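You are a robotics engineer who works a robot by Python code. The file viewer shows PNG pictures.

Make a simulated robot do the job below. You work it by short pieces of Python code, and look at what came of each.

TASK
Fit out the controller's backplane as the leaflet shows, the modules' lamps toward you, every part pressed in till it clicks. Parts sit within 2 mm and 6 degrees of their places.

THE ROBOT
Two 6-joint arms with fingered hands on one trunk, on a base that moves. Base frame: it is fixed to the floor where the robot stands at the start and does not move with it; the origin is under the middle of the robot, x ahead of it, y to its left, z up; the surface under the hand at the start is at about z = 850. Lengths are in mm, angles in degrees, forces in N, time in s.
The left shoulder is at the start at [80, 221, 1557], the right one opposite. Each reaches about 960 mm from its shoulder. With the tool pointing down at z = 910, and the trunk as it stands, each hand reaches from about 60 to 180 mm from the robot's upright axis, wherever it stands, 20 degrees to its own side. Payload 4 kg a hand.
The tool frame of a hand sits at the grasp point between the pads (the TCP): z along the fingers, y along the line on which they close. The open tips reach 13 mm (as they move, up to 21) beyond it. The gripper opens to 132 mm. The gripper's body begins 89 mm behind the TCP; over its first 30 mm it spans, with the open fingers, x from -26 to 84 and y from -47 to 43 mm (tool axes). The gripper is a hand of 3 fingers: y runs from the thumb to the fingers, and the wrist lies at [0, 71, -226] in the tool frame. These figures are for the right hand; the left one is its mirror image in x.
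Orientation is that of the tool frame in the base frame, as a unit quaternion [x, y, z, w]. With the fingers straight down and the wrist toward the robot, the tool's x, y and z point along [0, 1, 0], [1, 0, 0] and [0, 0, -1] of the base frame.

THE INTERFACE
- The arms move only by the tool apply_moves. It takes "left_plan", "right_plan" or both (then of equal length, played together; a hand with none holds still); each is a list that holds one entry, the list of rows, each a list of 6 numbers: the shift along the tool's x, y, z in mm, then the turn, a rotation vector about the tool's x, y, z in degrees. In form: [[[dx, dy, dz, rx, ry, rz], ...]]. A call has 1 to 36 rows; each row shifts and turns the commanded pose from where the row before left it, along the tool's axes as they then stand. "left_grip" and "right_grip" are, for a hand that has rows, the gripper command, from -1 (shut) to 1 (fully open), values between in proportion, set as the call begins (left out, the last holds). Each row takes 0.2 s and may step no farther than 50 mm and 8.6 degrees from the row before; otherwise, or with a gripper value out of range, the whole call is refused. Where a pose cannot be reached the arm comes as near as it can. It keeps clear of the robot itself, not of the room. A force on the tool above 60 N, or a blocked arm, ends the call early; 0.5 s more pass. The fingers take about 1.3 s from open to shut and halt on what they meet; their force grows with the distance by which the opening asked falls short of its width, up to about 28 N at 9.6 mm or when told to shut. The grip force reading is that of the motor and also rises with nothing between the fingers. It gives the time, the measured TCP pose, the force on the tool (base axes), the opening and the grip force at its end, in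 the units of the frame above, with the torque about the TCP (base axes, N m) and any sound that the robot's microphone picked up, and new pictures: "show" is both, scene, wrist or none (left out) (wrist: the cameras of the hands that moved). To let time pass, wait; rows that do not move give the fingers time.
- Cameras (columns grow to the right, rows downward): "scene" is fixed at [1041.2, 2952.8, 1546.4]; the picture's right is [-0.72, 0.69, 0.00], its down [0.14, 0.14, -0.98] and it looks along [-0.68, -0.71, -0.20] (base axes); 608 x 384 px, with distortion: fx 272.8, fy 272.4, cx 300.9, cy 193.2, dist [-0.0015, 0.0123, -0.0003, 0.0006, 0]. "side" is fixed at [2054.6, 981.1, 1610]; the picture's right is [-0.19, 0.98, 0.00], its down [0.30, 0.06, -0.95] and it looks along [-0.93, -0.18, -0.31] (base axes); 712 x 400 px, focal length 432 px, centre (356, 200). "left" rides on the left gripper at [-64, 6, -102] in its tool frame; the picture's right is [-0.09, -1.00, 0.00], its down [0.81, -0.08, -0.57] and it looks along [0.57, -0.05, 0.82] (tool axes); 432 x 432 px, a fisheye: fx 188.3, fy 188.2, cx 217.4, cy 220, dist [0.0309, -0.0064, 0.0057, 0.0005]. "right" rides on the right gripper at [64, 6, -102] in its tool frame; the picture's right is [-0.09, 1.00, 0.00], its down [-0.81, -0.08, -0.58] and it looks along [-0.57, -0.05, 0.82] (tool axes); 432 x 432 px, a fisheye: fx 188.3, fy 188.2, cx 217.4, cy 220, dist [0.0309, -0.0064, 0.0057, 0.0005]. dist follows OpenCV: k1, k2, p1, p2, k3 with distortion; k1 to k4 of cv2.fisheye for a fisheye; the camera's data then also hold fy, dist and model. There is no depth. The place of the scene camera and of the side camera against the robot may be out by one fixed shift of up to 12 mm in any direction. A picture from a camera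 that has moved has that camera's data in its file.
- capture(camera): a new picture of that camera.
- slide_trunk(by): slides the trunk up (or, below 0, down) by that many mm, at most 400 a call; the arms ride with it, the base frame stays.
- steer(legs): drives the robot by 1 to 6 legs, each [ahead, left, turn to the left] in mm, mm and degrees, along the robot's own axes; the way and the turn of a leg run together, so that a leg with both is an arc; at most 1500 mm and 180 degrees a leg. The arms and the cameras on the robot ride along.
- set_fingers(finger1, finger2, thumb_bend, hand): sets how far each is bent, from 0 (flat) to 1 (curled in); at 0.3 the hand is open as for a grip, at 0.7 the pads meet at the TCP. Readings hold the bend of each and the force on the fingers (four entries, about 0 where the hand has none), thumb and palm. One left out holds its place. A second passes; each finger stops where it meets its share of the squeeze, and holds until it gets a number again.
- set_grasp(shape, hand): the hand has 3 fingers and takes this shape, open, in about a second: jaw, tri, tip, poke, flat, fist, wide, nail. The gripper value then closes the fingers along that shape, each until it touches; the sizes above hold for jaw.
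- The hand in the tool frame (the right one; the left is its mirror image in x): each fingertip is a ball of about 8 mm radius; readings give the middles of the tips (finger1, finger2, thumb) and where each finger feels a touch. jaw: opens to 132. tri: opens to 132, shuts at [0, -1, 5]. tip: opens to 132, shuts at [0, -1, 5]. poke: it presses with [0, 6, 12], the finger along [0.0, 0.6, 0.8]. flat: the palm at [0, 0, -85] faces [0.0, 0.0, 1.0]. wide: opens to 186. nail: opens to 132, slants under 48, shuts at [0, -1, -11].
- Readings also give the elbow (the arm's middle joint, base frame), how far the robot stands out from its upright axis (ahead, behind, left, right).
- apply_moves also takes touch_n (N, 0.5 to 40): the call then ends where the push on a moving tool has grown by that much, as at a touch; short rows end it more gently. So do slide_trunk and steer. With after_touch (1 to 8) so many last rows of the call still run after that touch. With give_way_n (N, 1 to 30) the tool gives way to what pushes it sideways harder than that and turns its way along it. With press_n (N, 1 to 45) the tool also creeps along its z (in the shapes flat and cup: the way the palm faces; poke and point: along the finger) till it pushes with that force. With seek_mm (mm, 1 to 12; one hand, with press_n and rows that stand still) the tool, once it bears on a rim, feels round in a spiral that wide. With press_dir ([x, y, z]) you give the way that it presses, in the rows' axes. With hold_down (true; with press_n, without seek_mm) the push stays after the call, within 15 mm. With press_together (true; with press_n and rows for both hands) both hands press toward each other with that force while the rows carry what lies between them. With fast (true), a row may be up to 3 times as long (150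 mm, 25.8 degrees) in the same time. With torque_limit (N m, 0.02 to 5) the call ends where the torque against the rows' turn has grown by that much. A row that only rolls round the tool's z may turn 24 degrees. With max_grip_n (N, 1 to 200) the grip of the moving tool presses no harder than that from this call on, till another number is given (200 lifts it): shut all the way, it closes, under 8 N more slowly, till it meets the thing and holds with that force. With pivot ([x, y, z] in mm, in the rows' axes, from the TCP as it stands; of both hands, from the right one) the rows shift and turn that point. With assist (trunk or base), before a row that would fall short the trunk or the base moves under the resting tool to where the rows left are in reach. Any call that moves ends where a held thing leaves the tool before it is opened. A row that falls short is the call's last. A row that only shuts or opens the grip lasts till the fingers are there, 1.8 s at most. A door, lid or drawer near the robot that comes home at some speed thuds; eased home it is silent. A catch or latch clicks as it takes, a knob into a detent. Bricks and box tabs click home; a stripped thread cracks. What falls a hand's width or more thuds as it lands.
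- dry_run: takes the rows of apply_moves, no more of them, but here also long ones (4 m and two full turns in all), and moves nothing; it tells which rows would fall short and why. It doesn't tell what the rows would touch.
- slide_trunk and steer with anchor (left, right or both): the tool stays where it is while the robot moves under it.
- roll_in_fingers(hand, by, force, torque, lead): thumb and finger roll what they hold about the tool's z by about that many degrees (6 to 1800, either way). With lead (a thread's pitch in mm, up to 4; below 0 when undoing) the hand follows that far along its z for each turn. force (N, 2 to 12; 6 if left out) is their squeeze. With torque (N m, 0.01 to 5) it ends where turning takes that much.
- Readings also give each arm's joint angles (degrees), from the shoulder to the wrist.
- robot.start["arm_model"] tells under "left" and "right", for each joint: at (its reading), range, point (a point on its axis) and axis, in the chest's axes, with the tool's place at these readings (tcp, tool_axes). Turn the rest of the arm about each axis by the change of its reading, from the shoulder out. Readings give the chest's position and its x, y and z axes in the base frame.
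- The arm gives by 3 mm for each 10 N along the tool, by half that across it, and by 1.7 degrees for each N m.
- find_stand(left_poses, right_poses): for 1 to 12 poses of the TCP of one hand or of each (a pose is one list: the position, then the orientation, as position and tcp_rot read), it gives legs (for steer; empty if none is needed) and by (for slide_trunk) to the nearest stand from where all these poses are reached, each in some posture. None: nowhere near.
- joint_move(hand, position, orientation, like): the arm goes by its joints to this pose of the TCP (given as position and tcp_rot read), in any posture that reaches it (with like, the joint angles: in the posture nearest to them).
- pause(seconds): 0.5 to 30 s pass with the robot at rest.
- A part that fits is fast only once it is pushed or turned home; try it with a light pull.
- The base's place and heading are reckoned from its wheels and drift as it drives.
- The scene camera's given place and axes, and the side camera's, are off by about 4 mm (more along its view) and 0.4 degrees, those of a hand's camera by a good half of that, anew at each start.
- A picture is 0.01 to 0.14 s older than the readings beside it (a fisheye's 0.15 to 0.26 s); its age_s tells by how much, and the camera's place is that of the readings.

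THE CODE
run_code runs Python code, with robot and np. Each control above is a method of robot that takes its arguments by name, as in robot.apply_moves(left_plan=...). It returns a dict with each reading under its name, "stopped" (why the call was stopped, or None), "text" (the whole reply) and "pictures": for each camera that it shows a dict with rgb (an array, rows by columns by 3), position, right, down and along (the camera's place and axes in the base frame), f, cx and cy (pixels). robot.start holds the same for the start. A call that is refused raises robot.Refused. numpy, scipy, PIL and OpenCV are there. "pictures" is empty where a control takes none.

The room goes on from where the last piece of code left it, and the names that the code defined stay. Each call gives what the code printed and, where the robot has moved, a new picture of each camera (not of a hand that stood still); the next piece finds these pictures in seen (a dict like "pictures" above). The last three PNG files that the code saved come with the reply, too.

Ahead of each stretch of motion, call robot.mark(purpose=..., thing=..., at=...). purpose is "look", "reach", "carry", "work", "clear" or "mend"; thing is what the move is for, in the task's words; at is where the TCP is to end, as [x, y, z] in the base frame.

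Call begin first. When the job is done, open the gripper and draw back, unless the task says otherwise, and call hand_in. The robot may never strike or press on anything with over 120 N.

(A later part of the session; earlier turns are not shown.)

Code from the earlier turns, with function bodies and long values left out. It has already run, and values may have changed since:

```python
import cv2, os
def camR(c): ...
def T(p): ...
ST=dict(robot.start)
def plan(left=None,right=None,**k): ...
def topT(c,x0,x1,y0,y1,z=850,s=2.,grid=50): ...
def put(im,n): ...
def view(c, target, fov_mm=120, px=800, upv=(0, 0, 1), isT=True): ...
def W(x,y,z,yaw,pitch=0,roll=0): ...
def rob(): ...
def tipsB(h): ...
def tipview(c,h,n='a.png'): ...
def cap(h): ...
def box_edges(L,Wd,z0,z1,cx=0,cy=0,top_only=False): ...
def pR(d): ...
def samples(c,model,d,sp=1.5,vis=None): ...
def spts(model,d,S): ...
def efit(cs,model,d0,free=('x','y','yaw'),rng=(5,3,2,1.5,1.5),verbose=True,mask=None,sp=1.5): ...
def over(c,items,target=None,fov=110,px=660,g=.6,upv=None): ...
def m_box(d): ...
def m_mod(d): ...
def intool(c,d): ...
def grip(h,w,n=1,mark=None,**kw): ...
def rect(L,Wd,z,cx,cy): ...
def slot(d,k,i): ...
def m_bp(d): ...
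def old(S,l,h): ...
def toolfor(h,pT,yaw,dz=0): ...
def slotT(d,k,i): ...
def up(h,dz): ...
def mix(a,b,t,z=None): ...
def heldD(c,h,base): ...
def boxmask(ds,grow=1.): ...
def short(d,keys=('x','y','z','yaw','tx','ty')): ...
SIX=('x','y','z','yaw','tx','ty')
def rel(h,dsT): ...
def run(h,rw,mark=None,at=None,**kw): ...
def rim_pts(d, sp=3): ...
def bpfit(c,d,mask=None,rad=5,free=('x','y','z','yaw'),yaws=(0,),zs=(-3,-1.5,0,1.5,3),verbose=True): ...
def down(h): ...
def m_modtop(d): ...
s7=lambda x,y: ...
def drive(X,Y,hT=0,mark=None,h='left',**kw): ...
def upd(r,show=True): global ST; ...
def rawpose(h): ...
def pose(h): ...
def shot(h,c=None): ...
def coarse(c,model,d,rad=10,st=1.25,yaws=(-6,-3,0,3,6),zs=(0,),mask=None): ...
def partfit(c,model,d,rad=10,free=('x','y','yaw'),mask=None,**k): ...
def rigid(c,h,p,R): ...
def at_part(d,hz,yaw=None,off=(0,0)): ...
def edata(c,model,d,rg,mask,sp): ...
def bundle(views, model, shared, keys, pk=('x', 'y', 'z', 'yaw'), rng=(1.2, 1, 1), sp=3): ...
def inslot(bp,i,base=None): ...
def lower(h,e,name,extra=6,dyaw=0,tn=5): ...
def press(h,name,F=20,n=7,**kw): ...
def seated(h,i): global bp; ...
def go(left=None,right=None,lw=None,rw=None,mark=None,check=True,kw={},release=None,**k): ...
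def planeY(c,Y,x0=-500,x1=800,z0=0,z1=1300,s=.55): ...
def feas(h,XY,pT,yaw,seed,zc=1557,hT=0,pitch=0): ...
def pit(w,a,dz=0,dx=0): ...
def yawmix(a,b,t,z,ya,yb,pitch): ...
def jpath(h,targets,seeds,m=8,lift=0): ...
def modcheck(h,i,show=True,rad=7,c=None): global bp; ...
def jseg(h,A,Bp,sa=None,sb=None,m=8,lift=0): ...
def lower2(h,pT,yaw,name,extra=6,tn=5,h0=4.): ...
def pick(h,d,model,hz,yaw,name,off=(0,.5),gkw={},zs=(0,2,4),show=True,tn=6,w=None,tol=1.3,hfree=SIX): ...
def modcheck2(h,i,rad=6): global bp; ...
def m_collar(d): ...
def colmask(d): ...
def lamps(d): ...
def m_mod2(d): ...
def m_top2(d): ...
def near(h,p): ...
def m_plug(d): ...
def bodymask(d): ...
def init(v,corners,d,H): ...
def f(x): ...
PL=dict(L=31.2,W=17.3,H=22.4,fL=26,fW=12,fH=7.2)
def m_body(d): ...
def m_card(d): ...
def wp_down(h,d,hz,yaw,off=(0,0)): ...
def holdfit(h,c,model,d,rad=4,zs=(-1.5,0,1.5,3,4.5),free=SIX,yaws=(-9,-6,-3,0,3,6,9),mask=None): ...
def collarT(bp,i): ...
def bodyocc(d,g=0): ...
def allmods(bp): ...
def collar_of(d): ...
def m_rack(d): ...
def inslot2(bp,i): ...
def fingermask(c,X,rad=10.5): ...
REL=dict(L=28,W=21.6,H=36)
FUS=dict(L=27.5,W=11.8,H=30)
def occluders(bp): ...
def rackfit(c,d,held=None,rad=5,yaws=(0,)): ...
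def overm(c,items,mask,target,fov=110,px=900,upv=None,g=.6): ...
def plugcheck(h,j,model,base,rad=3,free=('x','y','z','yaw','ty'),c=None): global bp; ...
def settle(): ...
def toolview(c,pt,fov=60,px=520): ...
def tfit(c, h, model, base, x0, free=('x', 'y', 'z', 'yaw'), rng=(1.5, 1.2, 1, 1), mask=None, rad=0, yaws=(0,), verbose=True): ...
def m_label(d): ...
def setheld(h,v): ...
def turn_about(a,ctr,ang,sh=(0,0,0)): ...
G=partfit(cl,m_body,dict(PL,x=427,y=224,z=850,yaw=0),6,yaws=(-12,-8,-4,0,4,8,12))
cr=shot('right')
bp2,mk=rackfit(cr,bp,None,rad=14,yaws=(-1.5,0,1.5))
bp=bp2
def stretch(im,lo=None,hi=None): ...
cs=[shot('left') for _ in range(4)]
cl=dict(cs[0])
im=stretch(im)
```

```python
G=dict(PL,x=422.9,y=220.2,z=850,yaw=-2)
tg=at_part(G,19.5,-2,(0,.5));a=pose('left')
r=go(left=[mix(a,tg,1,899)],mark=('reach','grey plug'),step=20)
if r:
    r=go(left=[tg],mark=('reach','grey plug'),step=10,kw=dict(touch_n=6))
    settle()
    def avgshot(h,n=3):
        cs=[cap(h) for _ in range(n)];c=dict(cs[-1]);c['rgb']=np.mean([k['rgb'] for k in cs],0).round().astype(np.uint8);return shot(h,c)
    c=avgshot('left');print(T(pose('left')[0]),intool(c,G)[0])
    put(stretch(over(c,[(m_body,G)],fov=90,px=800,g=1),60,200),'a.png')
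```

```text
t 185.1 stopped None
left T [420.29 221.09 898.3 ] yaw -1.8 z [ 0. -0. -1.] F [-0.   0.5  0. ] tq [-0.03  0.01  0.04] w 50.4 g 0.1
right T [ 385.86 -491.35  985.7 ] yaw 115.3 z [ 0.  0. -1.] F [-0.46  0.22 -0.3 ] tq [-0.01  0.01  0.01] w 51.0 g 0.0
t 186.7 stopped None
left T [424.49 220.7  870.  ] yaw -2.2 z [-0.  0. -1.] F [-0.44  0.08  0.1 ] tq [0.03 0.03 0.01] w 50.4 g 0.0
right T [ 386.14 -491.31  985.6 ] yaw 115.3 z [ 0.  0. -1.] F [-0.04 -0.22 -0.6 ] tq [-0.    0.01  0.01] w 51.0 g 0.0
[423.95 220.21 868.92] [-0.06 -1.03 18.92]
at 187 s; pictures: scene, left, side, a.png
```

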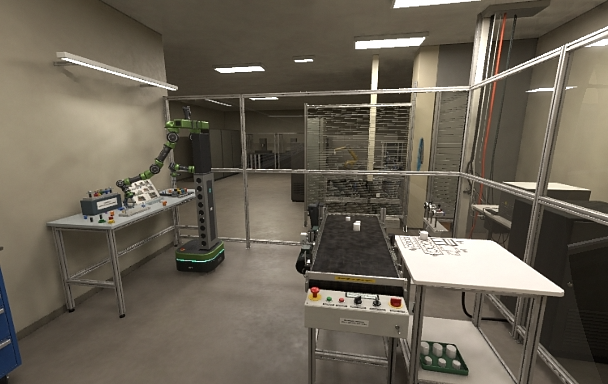

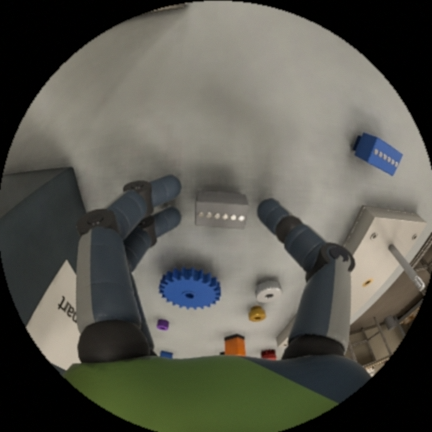

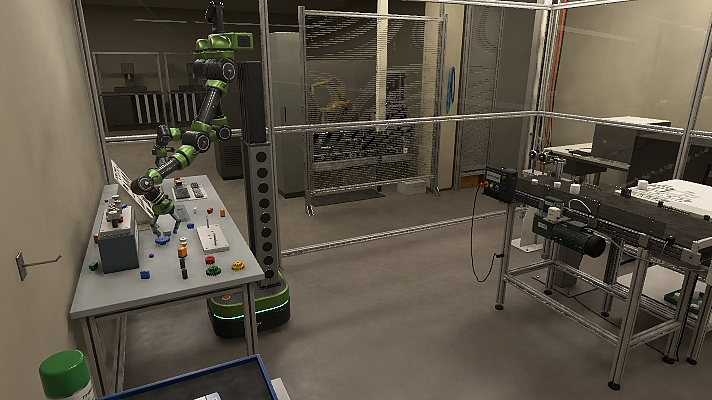

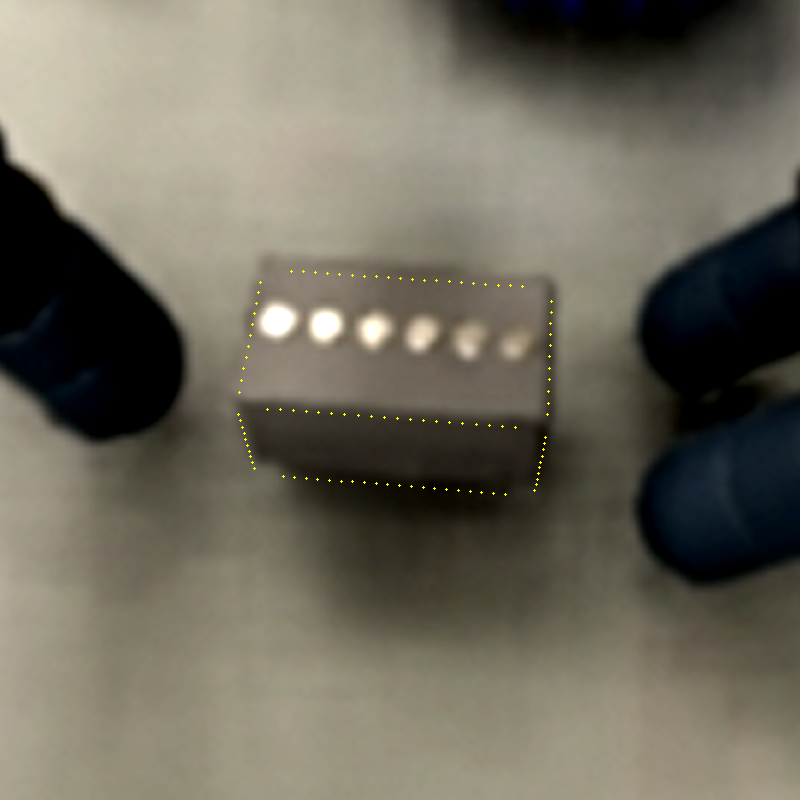

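```python
def boost(c,lo=50,hi=190):
    return dict(c,rgb=stretch(c['rgb'],lo,hi))
G=partfit(boost(c),m_body,G,2,('x','y','yaw'),yaws=(0,),st=.7);print(intool(c,G)[0])
r=grip('left',23,mark=('reach','grey plug'))
settle();c=avgshot('left')
v,hh,cu,d=tfit(boost(c),'left',m_body,PL,[0,0,19,-90,0,0],rad=3,yaws=(-6,-3,0,3,6))
setheld('left',v);hd=heldD(c,'left',PL);print(short(hd))
put(stretch(over(c,[(m_body,hd)],fov=90,px=800,g=1),40,200),'a.png')
```

```text
fit {'x': 423.59, 'y': 221.24, 'z': 850.0, 'yaw': -1.39}
[ 1.01 -0.38 18.92]
t 188.5 stopped None
left T [424.07 220.64 869.8 ] yaw -2.4 z [-0.  0. -1.] F [-1.1  0.2  0.4] tq [-0.01 -0.02  0.01] w 30.5 g 22.8
right T [ 386.   -491.33  985.6 ] yaw 115.3 z [ 0.  0. -1.] F [-0.02  0.64  0.1 ] tq [-0.02 -0.04 -0.02] w 51.0 g 0.0
[[-12.8, 22.1, 3.7], [12.1, 22.6, 4.3], [-0.3, -20.2, 1.0]] [8.6, 11.1, 0.0, 0.0, 20.3, 0.1] [[-7.9, 17.5, 3.1], [10.7, 18.0, 3.3], [0.7, -13.7, 2.8]]
in tool [ -0.49   1.76  14.13 -89.12   0.     0.  ] {}
{'x': 425.66, 'y': 219.64, 'z': 854.74, 'yaw': -1.52, 'tx': 0.01, 'ty': 0.06}
at 189 s; pictures: scene, left, side, a.png
```

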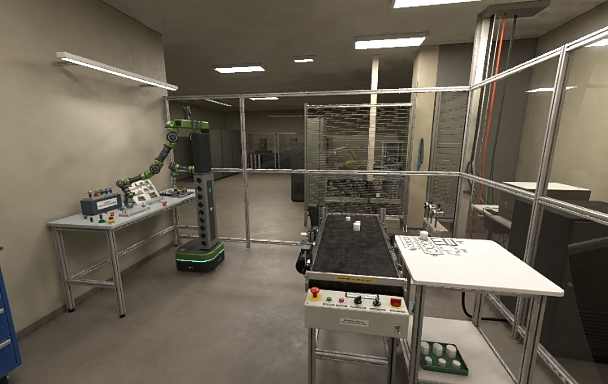

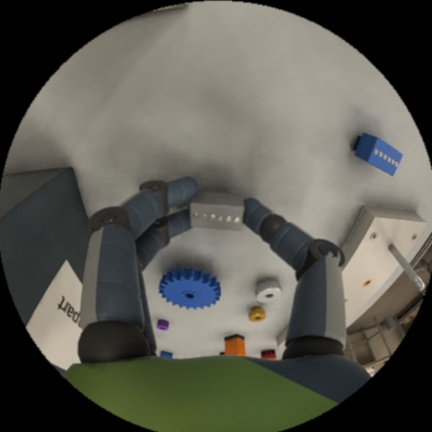

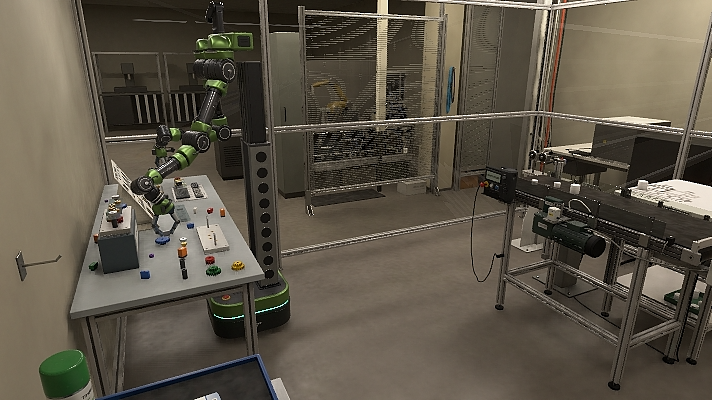

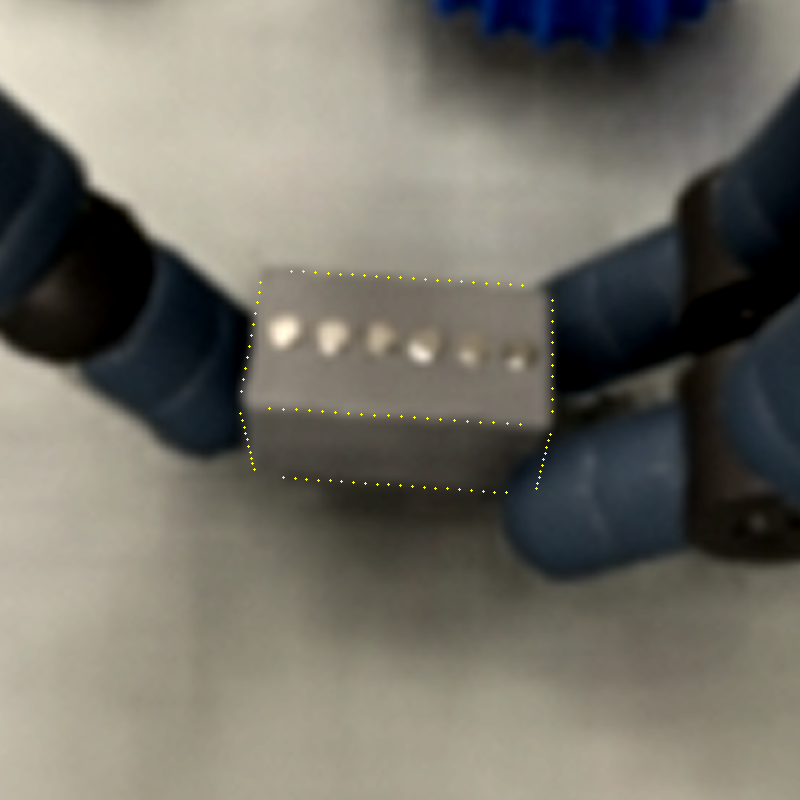

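```python
setheld('left',[1.1,1.8,17,-89.1,0,0])
pT=collarT(bp,0);print(pT)
tg=toolfor('left',pT,bp['yaw']-180+0.0,14)
print(T(tg[0]),T(tg[1][:,1]))
hd=heldD(c,'left',PL);print(short(hd))
a=pose('left')
Lw=[up('left',28),W(395,150,965,-45),W(340,-60,985,-100),W(315,-260,985,-155),(tg[0]+[0,0,22],tg[1]),tg]
Rw=[W(340,-620,995,115),W(290,-705,985,115)]
pl=plan(left=Lw,right=Rw);print(len(pl['left_plan'][0]),robot.dry_run(**pl)['text'])
```

```text
[ 310.1  -347.29  923.65]
[ 311.93 -346.25  954.65] [-1.    0.03  0.  ]
{'x': 425.77, 'y': 221.23, 'z': 851.87, 'yaw': -1.5, 'tx': 0.01, 'ty': 0.06}
27 every row is in reach
left fingertips at the last pose, as now bent (base frame): [[-92.0, -434.0, 950.0], [-112.0, -447.0, 949.0], [-78.0, -476.0, 952.0]]
right fingertips at the last pose, as now bent (base frame): [[-387.0, -618.0, 980.0], [-366.0, -629.0, 980.0], [-408.0, -683.0, 981.0]]
at 189 s; pictures: scene, side
```

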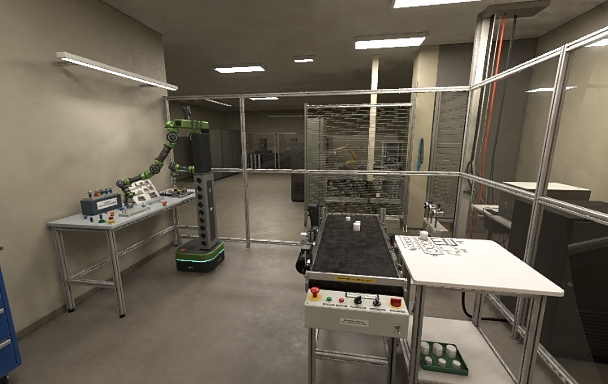

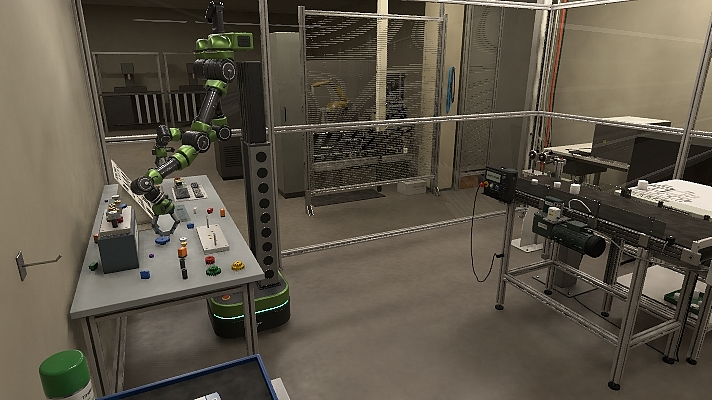

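```python
r=go(left=Lw,right=Rw,mark=('carry','grey plug','left'))
settle();c=avgshot('left')
print(ST['left_fingertips'],ST['left_finger forces'],ST['left_touch'])
v,hh,cu,d=tfit(c,'left',m_body,PL,[1.1,1.8,17,-89.1,0,0],free=('x','y','yaw'),rad=1.3,yaws=(-2,0,2))
hd=heldD(c,'left',PL)
bp,mk=rackfit(c,bp,hd,5)
pT=collarT(bp,0);print('to go',pT-[hd['x'],hd['y'],hd['z']],bp['yaw'],hd['yaw'])
put(overm(c,[(m_rack,bp),(m_plug,hd)],mk,pT+[-20,0,0],fov=140,px=1000),'a.png')
```

```text
t 195.7 stopped None
left T [ 315.02 -346.32  955.4 ] yaw 178.4 z [-0. -0. -1.] F [-0.28  0.46  0.  ] tq [0.01 0.   0.01] w 28.6 g 12.0
right T [ 288.48 -704.99  984.8 ] yaw 115.3 z [ 0.  0. -1.] F [-0.28 -0.54  0.1 ] tq [-0.03 -0.   -0.01] w 51.0 g 0.1
[[-12.0, 21.1, 5.1], [11.4, 23.1, 5.0], [-0.3, -22.0, 4.6]] [4.0, 5.4, 0.1, 0.0, 9.5, 0.0] [[-7.2, 16.5, 5.0], [11.4, 17.0, 4.0], [-0.2, -15.2, 4.2]]
in tool [  0.79   0.82  17.   -86.99   0.     0.  ] {}
rack {'x': 300.52, 'y': -445.68, 'z': 875.28, 'yaw': -0.82}
to go [ -1.72   1.19 -14.59] -0.8249738901658532 179.2915687490746
at 196 s; pictures: scene, right, left, side, a.png
```

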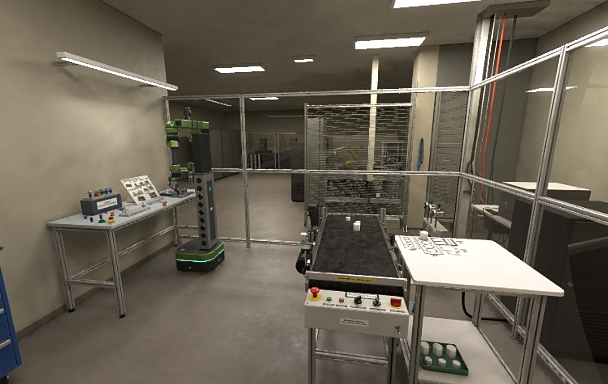

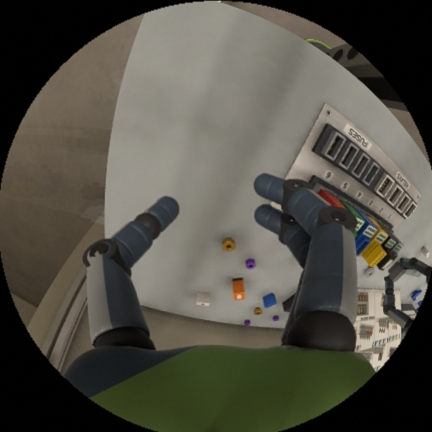

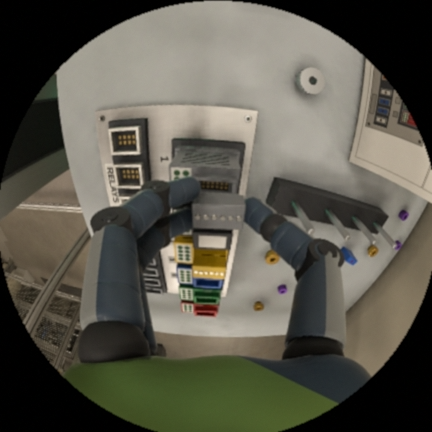

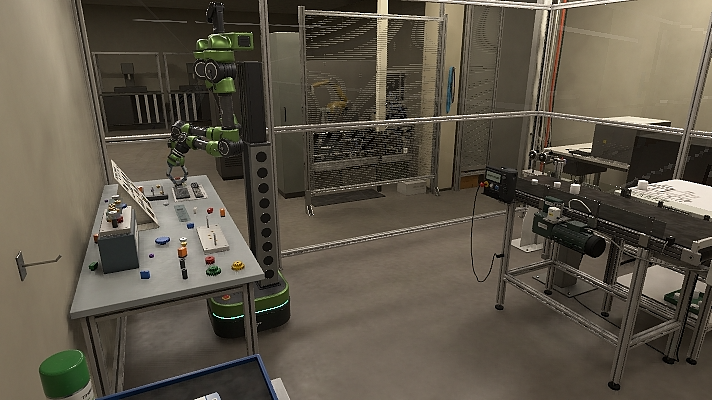

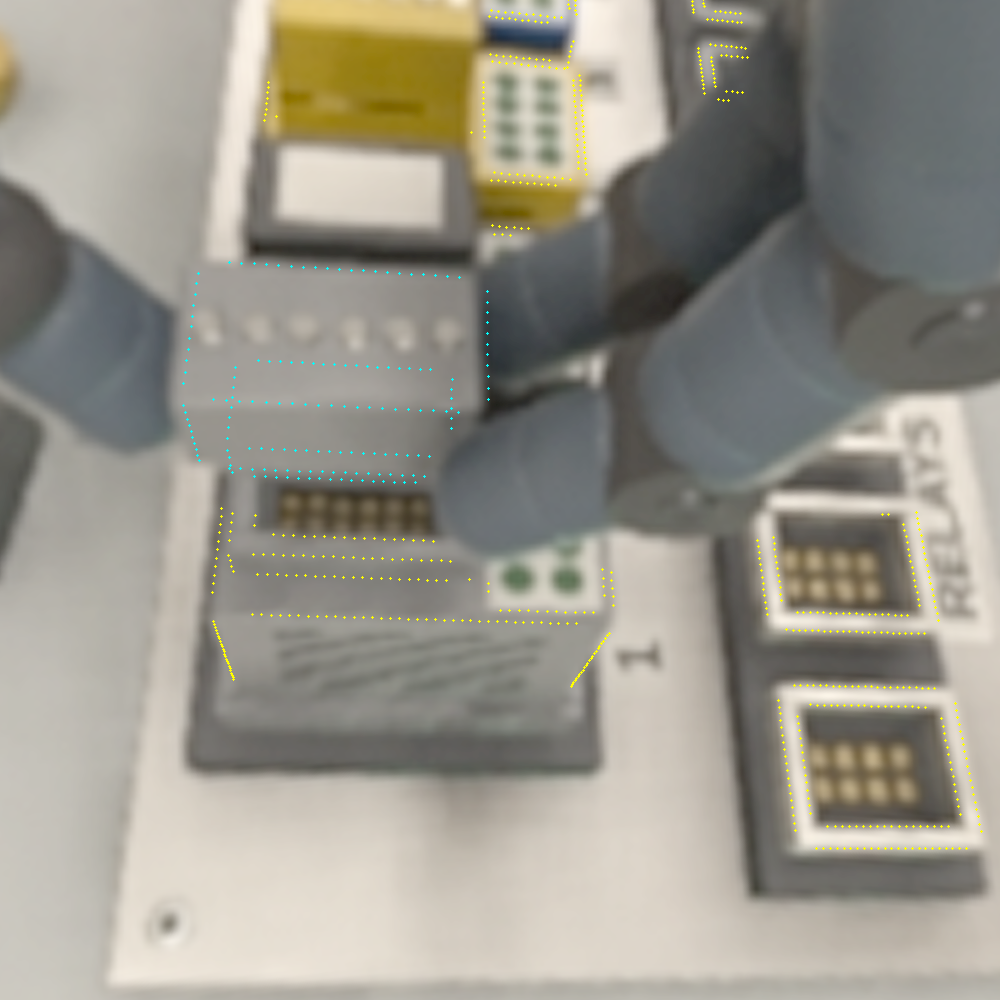

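```python
setheld('left',v)
tg=toolfor('left',pT,bp['yaw']-180,7)
r=go(left=[tg],lw=19,mark=('carry','grey plug'),step=8)
settle();c=avgshot('left')
print(ST['left_fingertips'],ST['left_finger forces'],ST['left_touch'])
def chk(h,model,base,v0,tgt,c=None,free=('x','y','yaw'),rad=1.3,bst=None,rr=2):
    global bp
    c=c or avgshot(h)
    v,hh,cu,d=tfit(boost(c,*bst) if bst else c,h,model,base,v0,free=free,rad=rad,yaws=(-2,0,2));setheld(h,v)
    hd=heldD(c,h,base)
    bp,mk=rackfit(c,bp,hd,rr)
    pT=tgt(bp);print('to go',pT-[hd['x'],hd['y'],hd['z']],'dyaw',(bp['yaw']-hd['yaw']+90)%180-90)
    put(overm(c,[(m_rack,bp),(model,hd)],mk,pT+[-10,0,0],fov=110,px=1000),'a.png')
    return c,v,pT
c,v,pT=chk('left',m_body,PL,v,lambda b:collarT(b,0),c)
```

```text
t 197.1 stopped None
left T [ 313.   -345.18  947.4 ] yaw 176.3 z [ 0.  0. -1.] F [-0.28 -0.04  0.3 ] tq [-0.01  0.03  0.01] w 25.4 g 14.8
right T [ 288.4  -704.93  984.8 ] yaw 115.3 z [ 0.  0. -1.] F [ 0.54 -0.78 -0.2 ] tq [-0.02 -0.01  0.  ] w 51.0 g 0.1
[[-11.5, 12.5, 3.2], [12.4, 23.9, 4.4], [-0.1, -18.4, 3.5]] [2.5, 11.1, 0.0, 0.1, 9.7, 0.0] [[-6.7, 13.3, 3.2], [10.9, 19.7, 4.8], [1.4, -11.6, 3.6]]
in tool [  1.32   0.92  17.   -83.71   0.     0.  ] {}
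rack {'x': 301.49, 'y': -445.52, 'z': 874.78, 'yaw': -0.89}
to go [ 0.67  0.54 -6.73] dyaw -3.5402195475983262
at 198 s; pictures: scene, left, side, a.png
```

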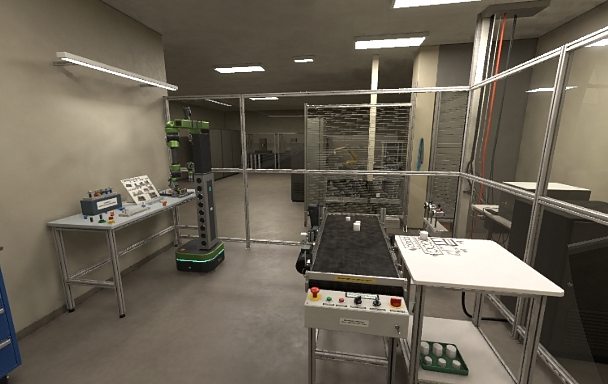

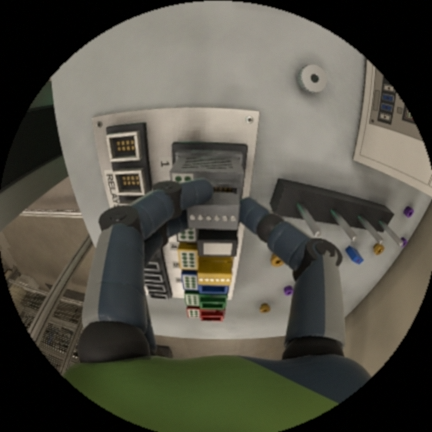

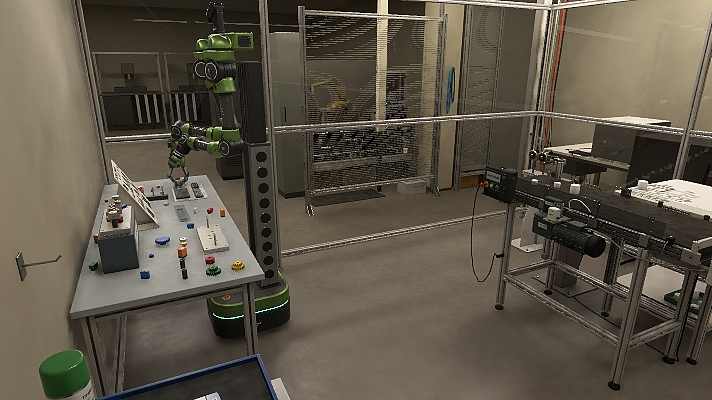

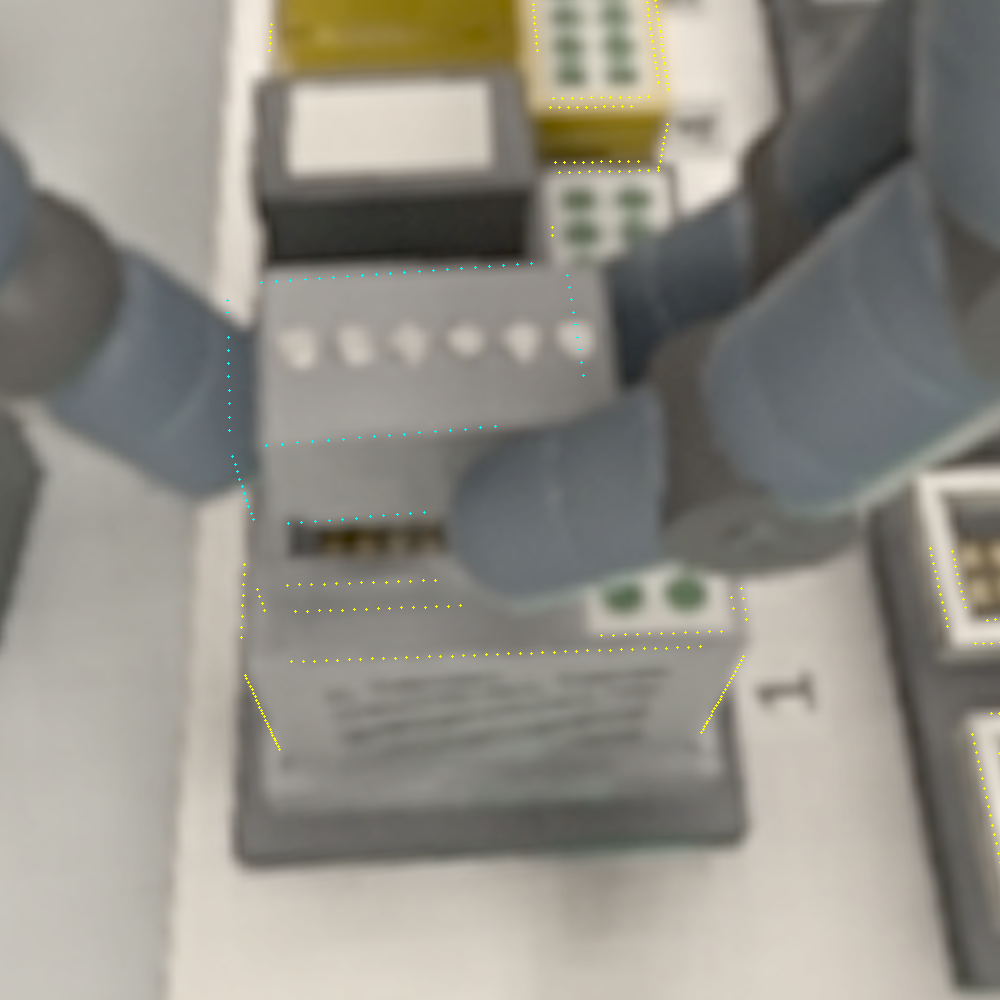

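```python
r=grip('left',None,mark=('carry','grey plug'))
settle();c=avgshot('left')
print(ST['left_fingertips'],ST['left_finger forces'],ST['left_touch'])
c,v,pT=chk('left',m_body,PL,[1.3,4,17,-83,0,0],lambda b:collarT(b,0),c,rad=3,bst=(40,190))
```

```text
t 198.1 stopped None
left T [ 312.76 -345.5   947.  ] yaw 176.3 z [ 0.  0. -1.] F [-0.08 -0.44 -0.1 ] tq [ 0.03 -0.05  0.02] w 25.1 g 19.4
right T [ 288.48 -704.99  984.8 ] yaw 115.3 z [ 0.  0. -1.] F [-0.54 -0.22 -0.5 ] tq [-0.01  0.01 -0.01] w 51.0 g 0.0
[[-11.5, 12.5, 3.2], [12.4, 23.9, 4.4], [-0.1, -18.4, 3.5]] [2.6, 15.3, 0.1, 0.0, 16.2, 0.1] [[-7.2, 12.5, 3.5], [10.9, 20.1, 5.5], [1.8, -12.5, 2.8]]
[[-11.5, 12.5, 3.2], [12.4, 23.9, 4.4], [-0.1, -18.4, 3.5]] [2.7, 15.4, 0.1, 0.0, 16.4, 0.0] [[-7.4, 11.7, 3.4], [11.6, 18.8, 4.5], [0.6, -12.1, 2.3]]
in tool [  1.67   3.91  17.   -85.57   0.     0.  ] {}
rack {'x': 301.13, 'y': -445.87, 'z': 875.64, 'yaw': -0.88}
to go [ 4.08  1.14 -6.33] dyaw -1.6942835694370046
at 199 s; pictures: scene, side, a.png
```

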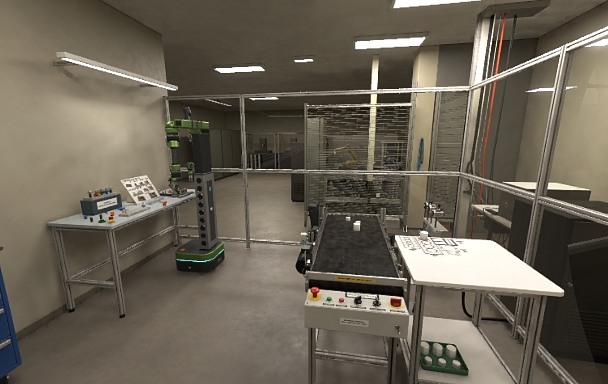

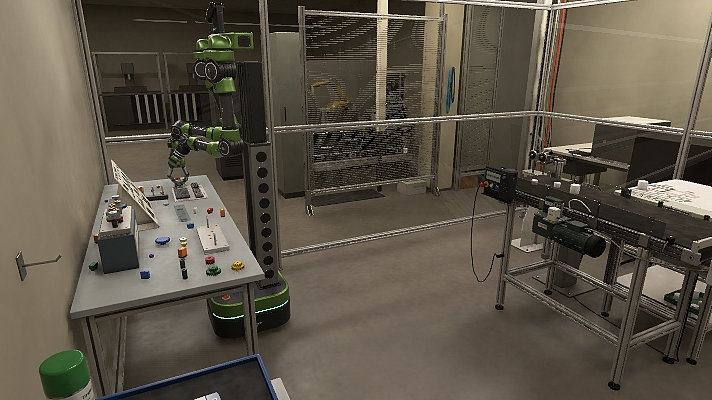

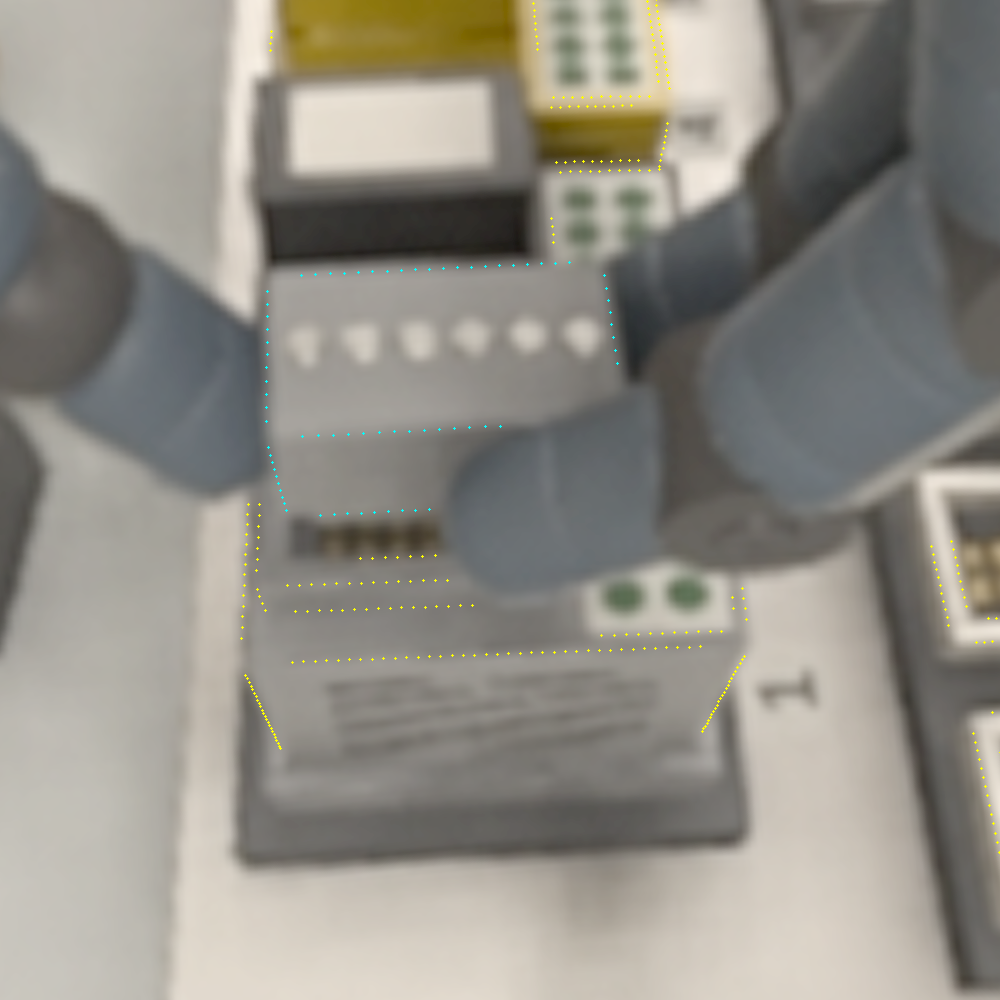

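```python
r=lower2('left',pT,bp['yaw']-180,'grey plug',extra=6,tn=4,h0=3)
settle();c=avgshot('left')
c,v,pT=chk('left',m_body,PL,v,lambda b:collarT(b,0),c,rad=1.3,bst=(40,190))
```

```text
t 200.5 stopped stopped in row 7 (left hand): the force on the tool changed by as much as was asked; the commanded pose now lies on the row's line, as far along as the tool got
left T [ 315.62 -345.02  939.8 ] yaw 174.4 z [-0.  0. -1.] F [-1.34 -0.12 -0.8 ] tq [0.02 0.03 0.  ] w 24.3 g 27.7
right T [ 288.5  -705.13  984.7 ] yaw 115.3 z [ 0.  0. -1.] F [0.64 0.02 0.5 ] tq [-0.02  0.    0.01] w 51.0 g 0.1
  >> stopped in row 7 (left hand): the force on the tool changed by as much as was asked; the commanded pose now lies on the row's line, as far along as the tool got
went down 7.5 of gap 6.3
in tool [  2.45   4.52  17.   -85.7    0.     0.  ] {}
rack {'x': 300.61, 'y': -446.47, 'z': 874.52, 'yaw': -0.78}
to go [ 0.39  0.4  -0.51] dyaw 0.4676174717006347
at 201 s; pictures: scene, left, side, a.png
```

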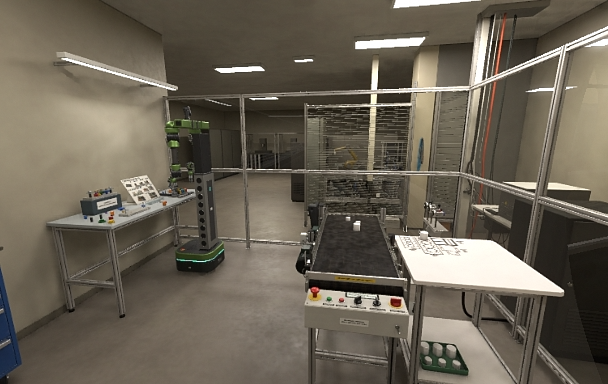

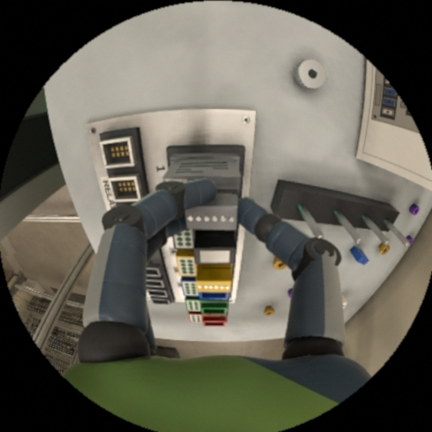

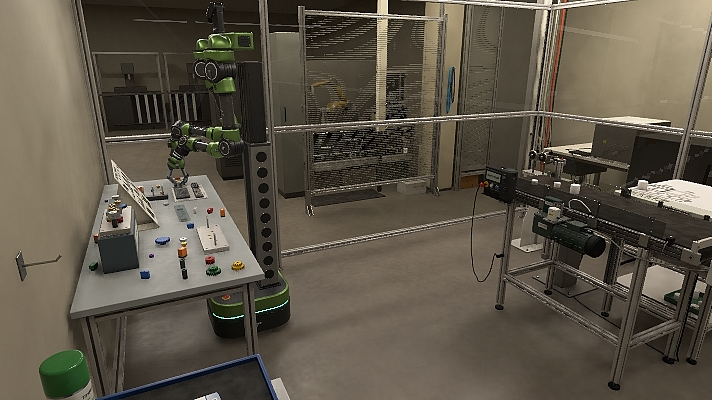

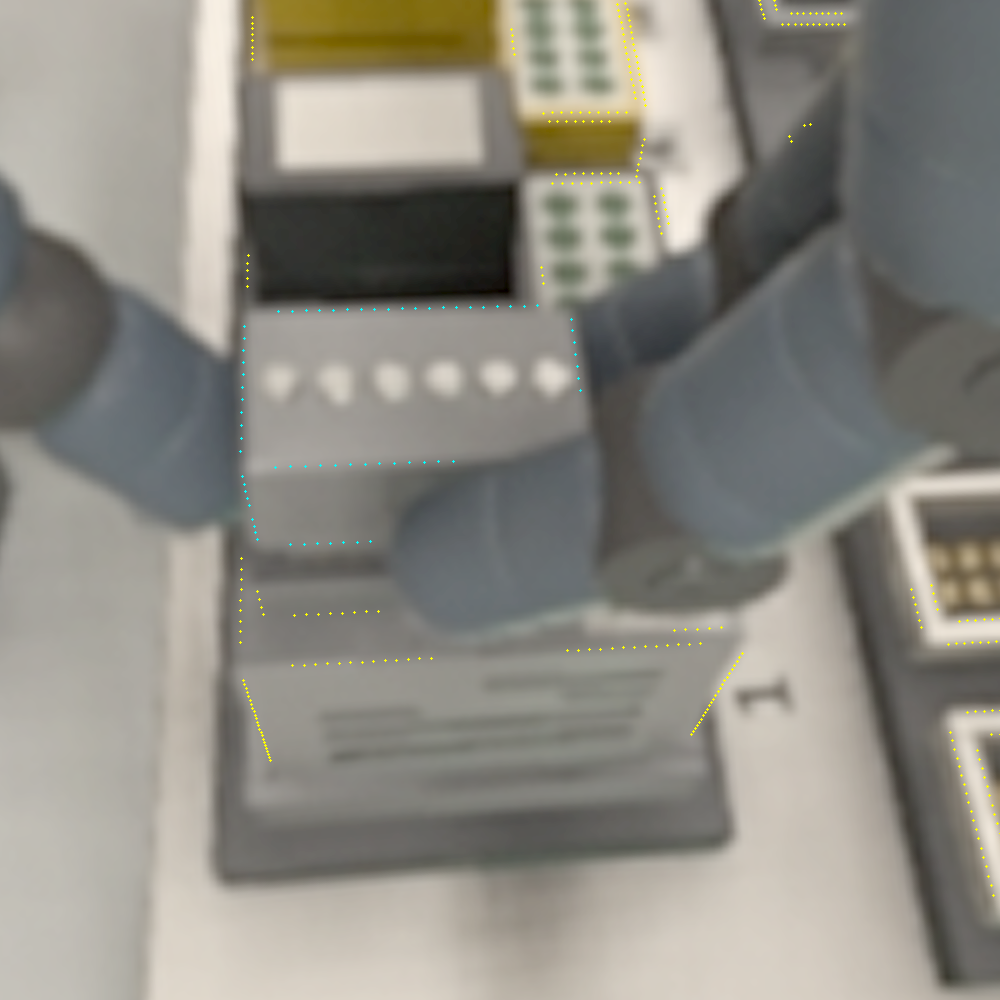

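```python
r=press('left','grey plug',F=16,n=6,seek_mm=3)
settle();c=avgshot('left');print(ST['left_fingertips'],ST['left_finger forces'])
c,v,pT=chk('left',m_body,PL,v,lambda b:collarT(b,0),c,rad=1.3,bst=(40,190),free=('x','y','z','yaw'))
```

```text
t 218.0 stopped None
left T [ 316.36 -346.19  936.1 ] yaw 173.4 z [-0.05  0.01 -1.  ] F [2.7 1.1 5.5] tq [ 0.06 -0.01 -0.06] w 23.2 g 28.2
right T [ 287.98 -704.99  985.  ] yaw 115.3 z [ 0.  0. -1.] F [-0.64 -0.02  0.2 ] tq [-0.01 -0.    0.01] w 51.0 g 0.0
  >> the left tool went since the first touch: [-0.5, -1.3, -2.9]
sank 4.2 [0.94, -0.18, 5.92]
[[-12.4, 12.5, 4.3], [12.4, 25.1, 3.8], [0.1, -15.9, 3.2]] [6.0, 23.0, 0.0, 0.0, 24.3, 0.0]
in tool [  1.41   4.8   14.43 -84.9    0.     0.  ] {}
rack {'x': 299.88, 'y': -445.43, 'z': 874.14, 'yaw': -0.69}
to go [-0.43  0.75  0.52] dyaw 0.8087621220354322
at 218 s; pictures: scene, left, side, a.png
```

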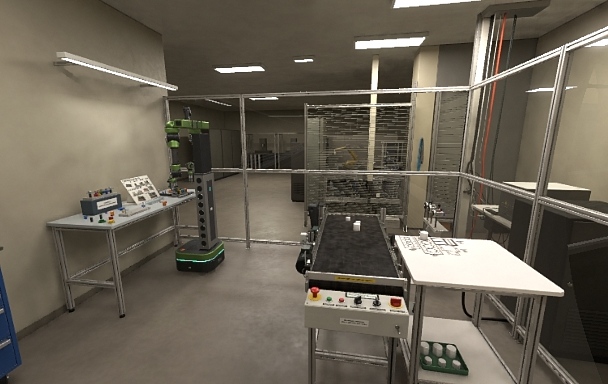

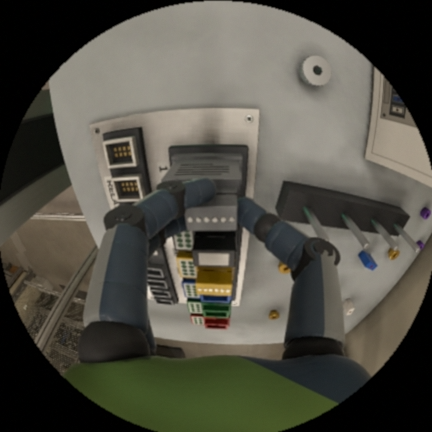

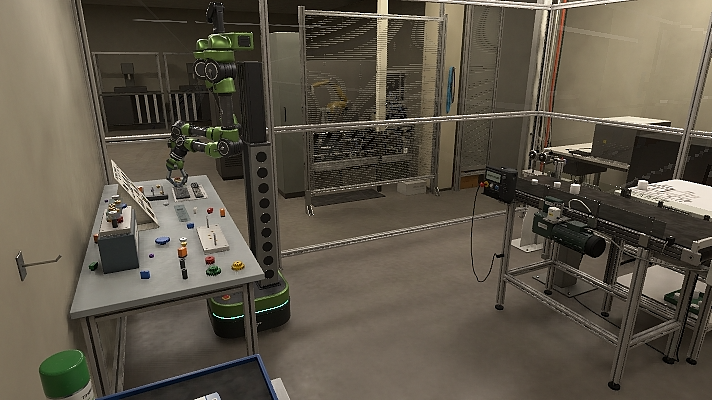

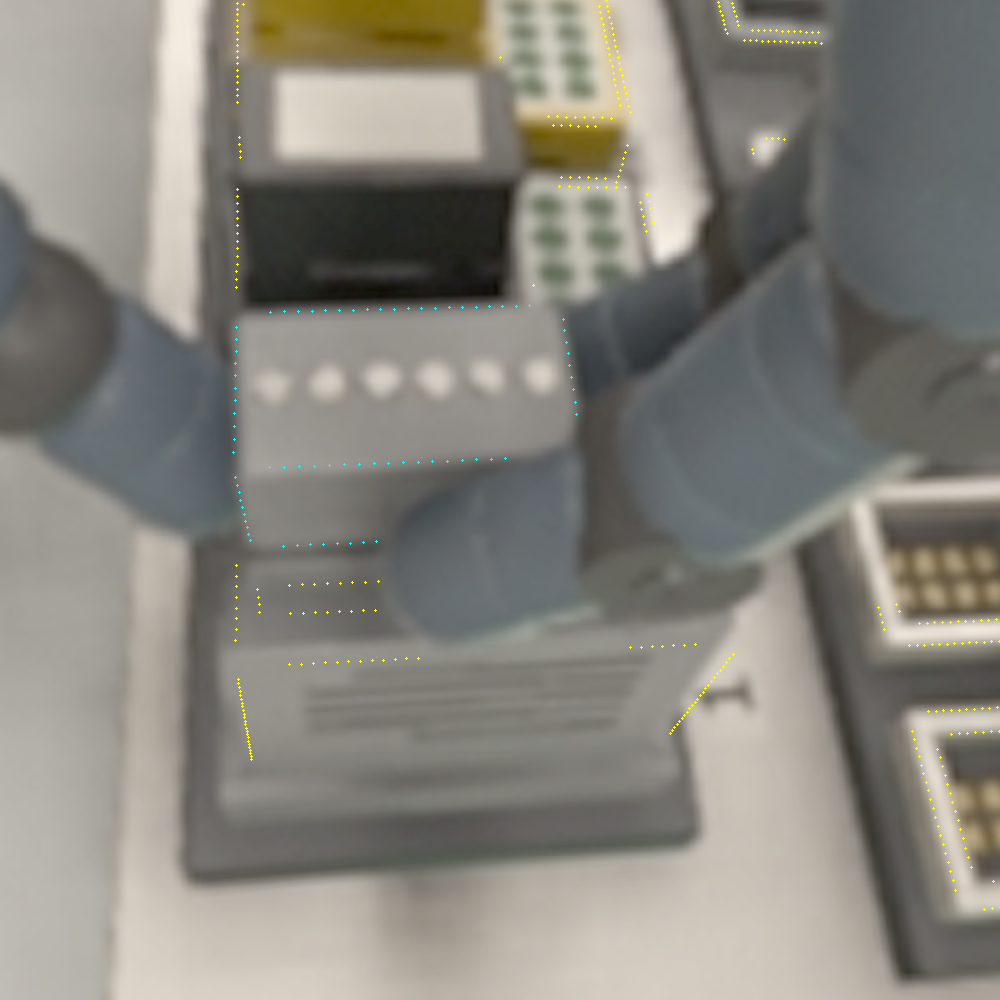

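```python
c=avgshot('left',6)
print(T(rawpose('left')[0]),T(pose('left')[0]),T(pose('left')[1][:,2]),T(rawpose('left')[1][:,2]))
hd=heldD(c,'left',PL)
b2,mk=rackfit(c,dict(bp,x=bp['x']+1.5),hd,3,yaws=(-1,0,1))
b2=efit(c,m_rack,dict(b2,tx=0,ty=0),SIX,rng=(1.2,1,1),mask=mk,verbose=False,sp=2.5);print(short(b2))
pT=collarT(b2,0);print(pT)
cb=boost(c,40,190)
for fr in (('x','y','yaw'),('x','y','yaw','tx'),('x','y','yaw','tx','ty'),SIX):
    e=efit(cb,m_body,dict(hd,z=pT[2]),fr,rng=(1.5,1.2,1,1),verbose=False,sp=1);print(short(e),pT-[e['x'],e['y'],e['z']])
vv=view(c,pT+[0,0,5],70,1000,upv=T(camR(c)[1]));put(stretch(vv['rgb'],40,170),'b.png')
put(overm(c,[(m_rack,b2),(m_plug,e)],mk,pT+[-10,0,0],fov=150,px=1000),'a.png')
```

```text
[ 316.5  -346.17  936.  ] [ 316.33 -345.58  936.09] [-0.05  0.01 -1.  ] [-0.05  0.01 -1.  ]
rack {'x': 300.02, 'y': -445.3, 'z': 874.25, 'yaw': -0.69}
{'x': 300.26, 'y': -445.4, 'z': 874.46, 'yaw': -0.84, 'tx': 0.24, 'ty': -0.0}
[ 310.83 -345.54  922.78]
{'x': 310.73, 'y': -345.58, 'z': 922.78, 'yaw': 179.24, 'tx': -0.42, 'ty': -3.12} [0.1  0.03 0.  ]
{'x': 310.71, 'y': -346.53, 'z': 922.78, 'yaw': 179.17, 'tx': 2.49, 'ty': -3.12} [0.11 0.99 0.  ]
{'x': 311.87, 'y': -346.6, 'z': 922.78, 'yaw': 180.87, 'tx': 2.74, 'ty': 0.3} [-1.04  1.06  0.  ]
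{'x': 311.65, 'y': -346.91, 'z': 922.31, 'yaw': 180.61, 'tx': 2.73, 'ty': -0.28} [-0.82  1.37  0.47]
at 218 s; pictures: b.png, a.png
```

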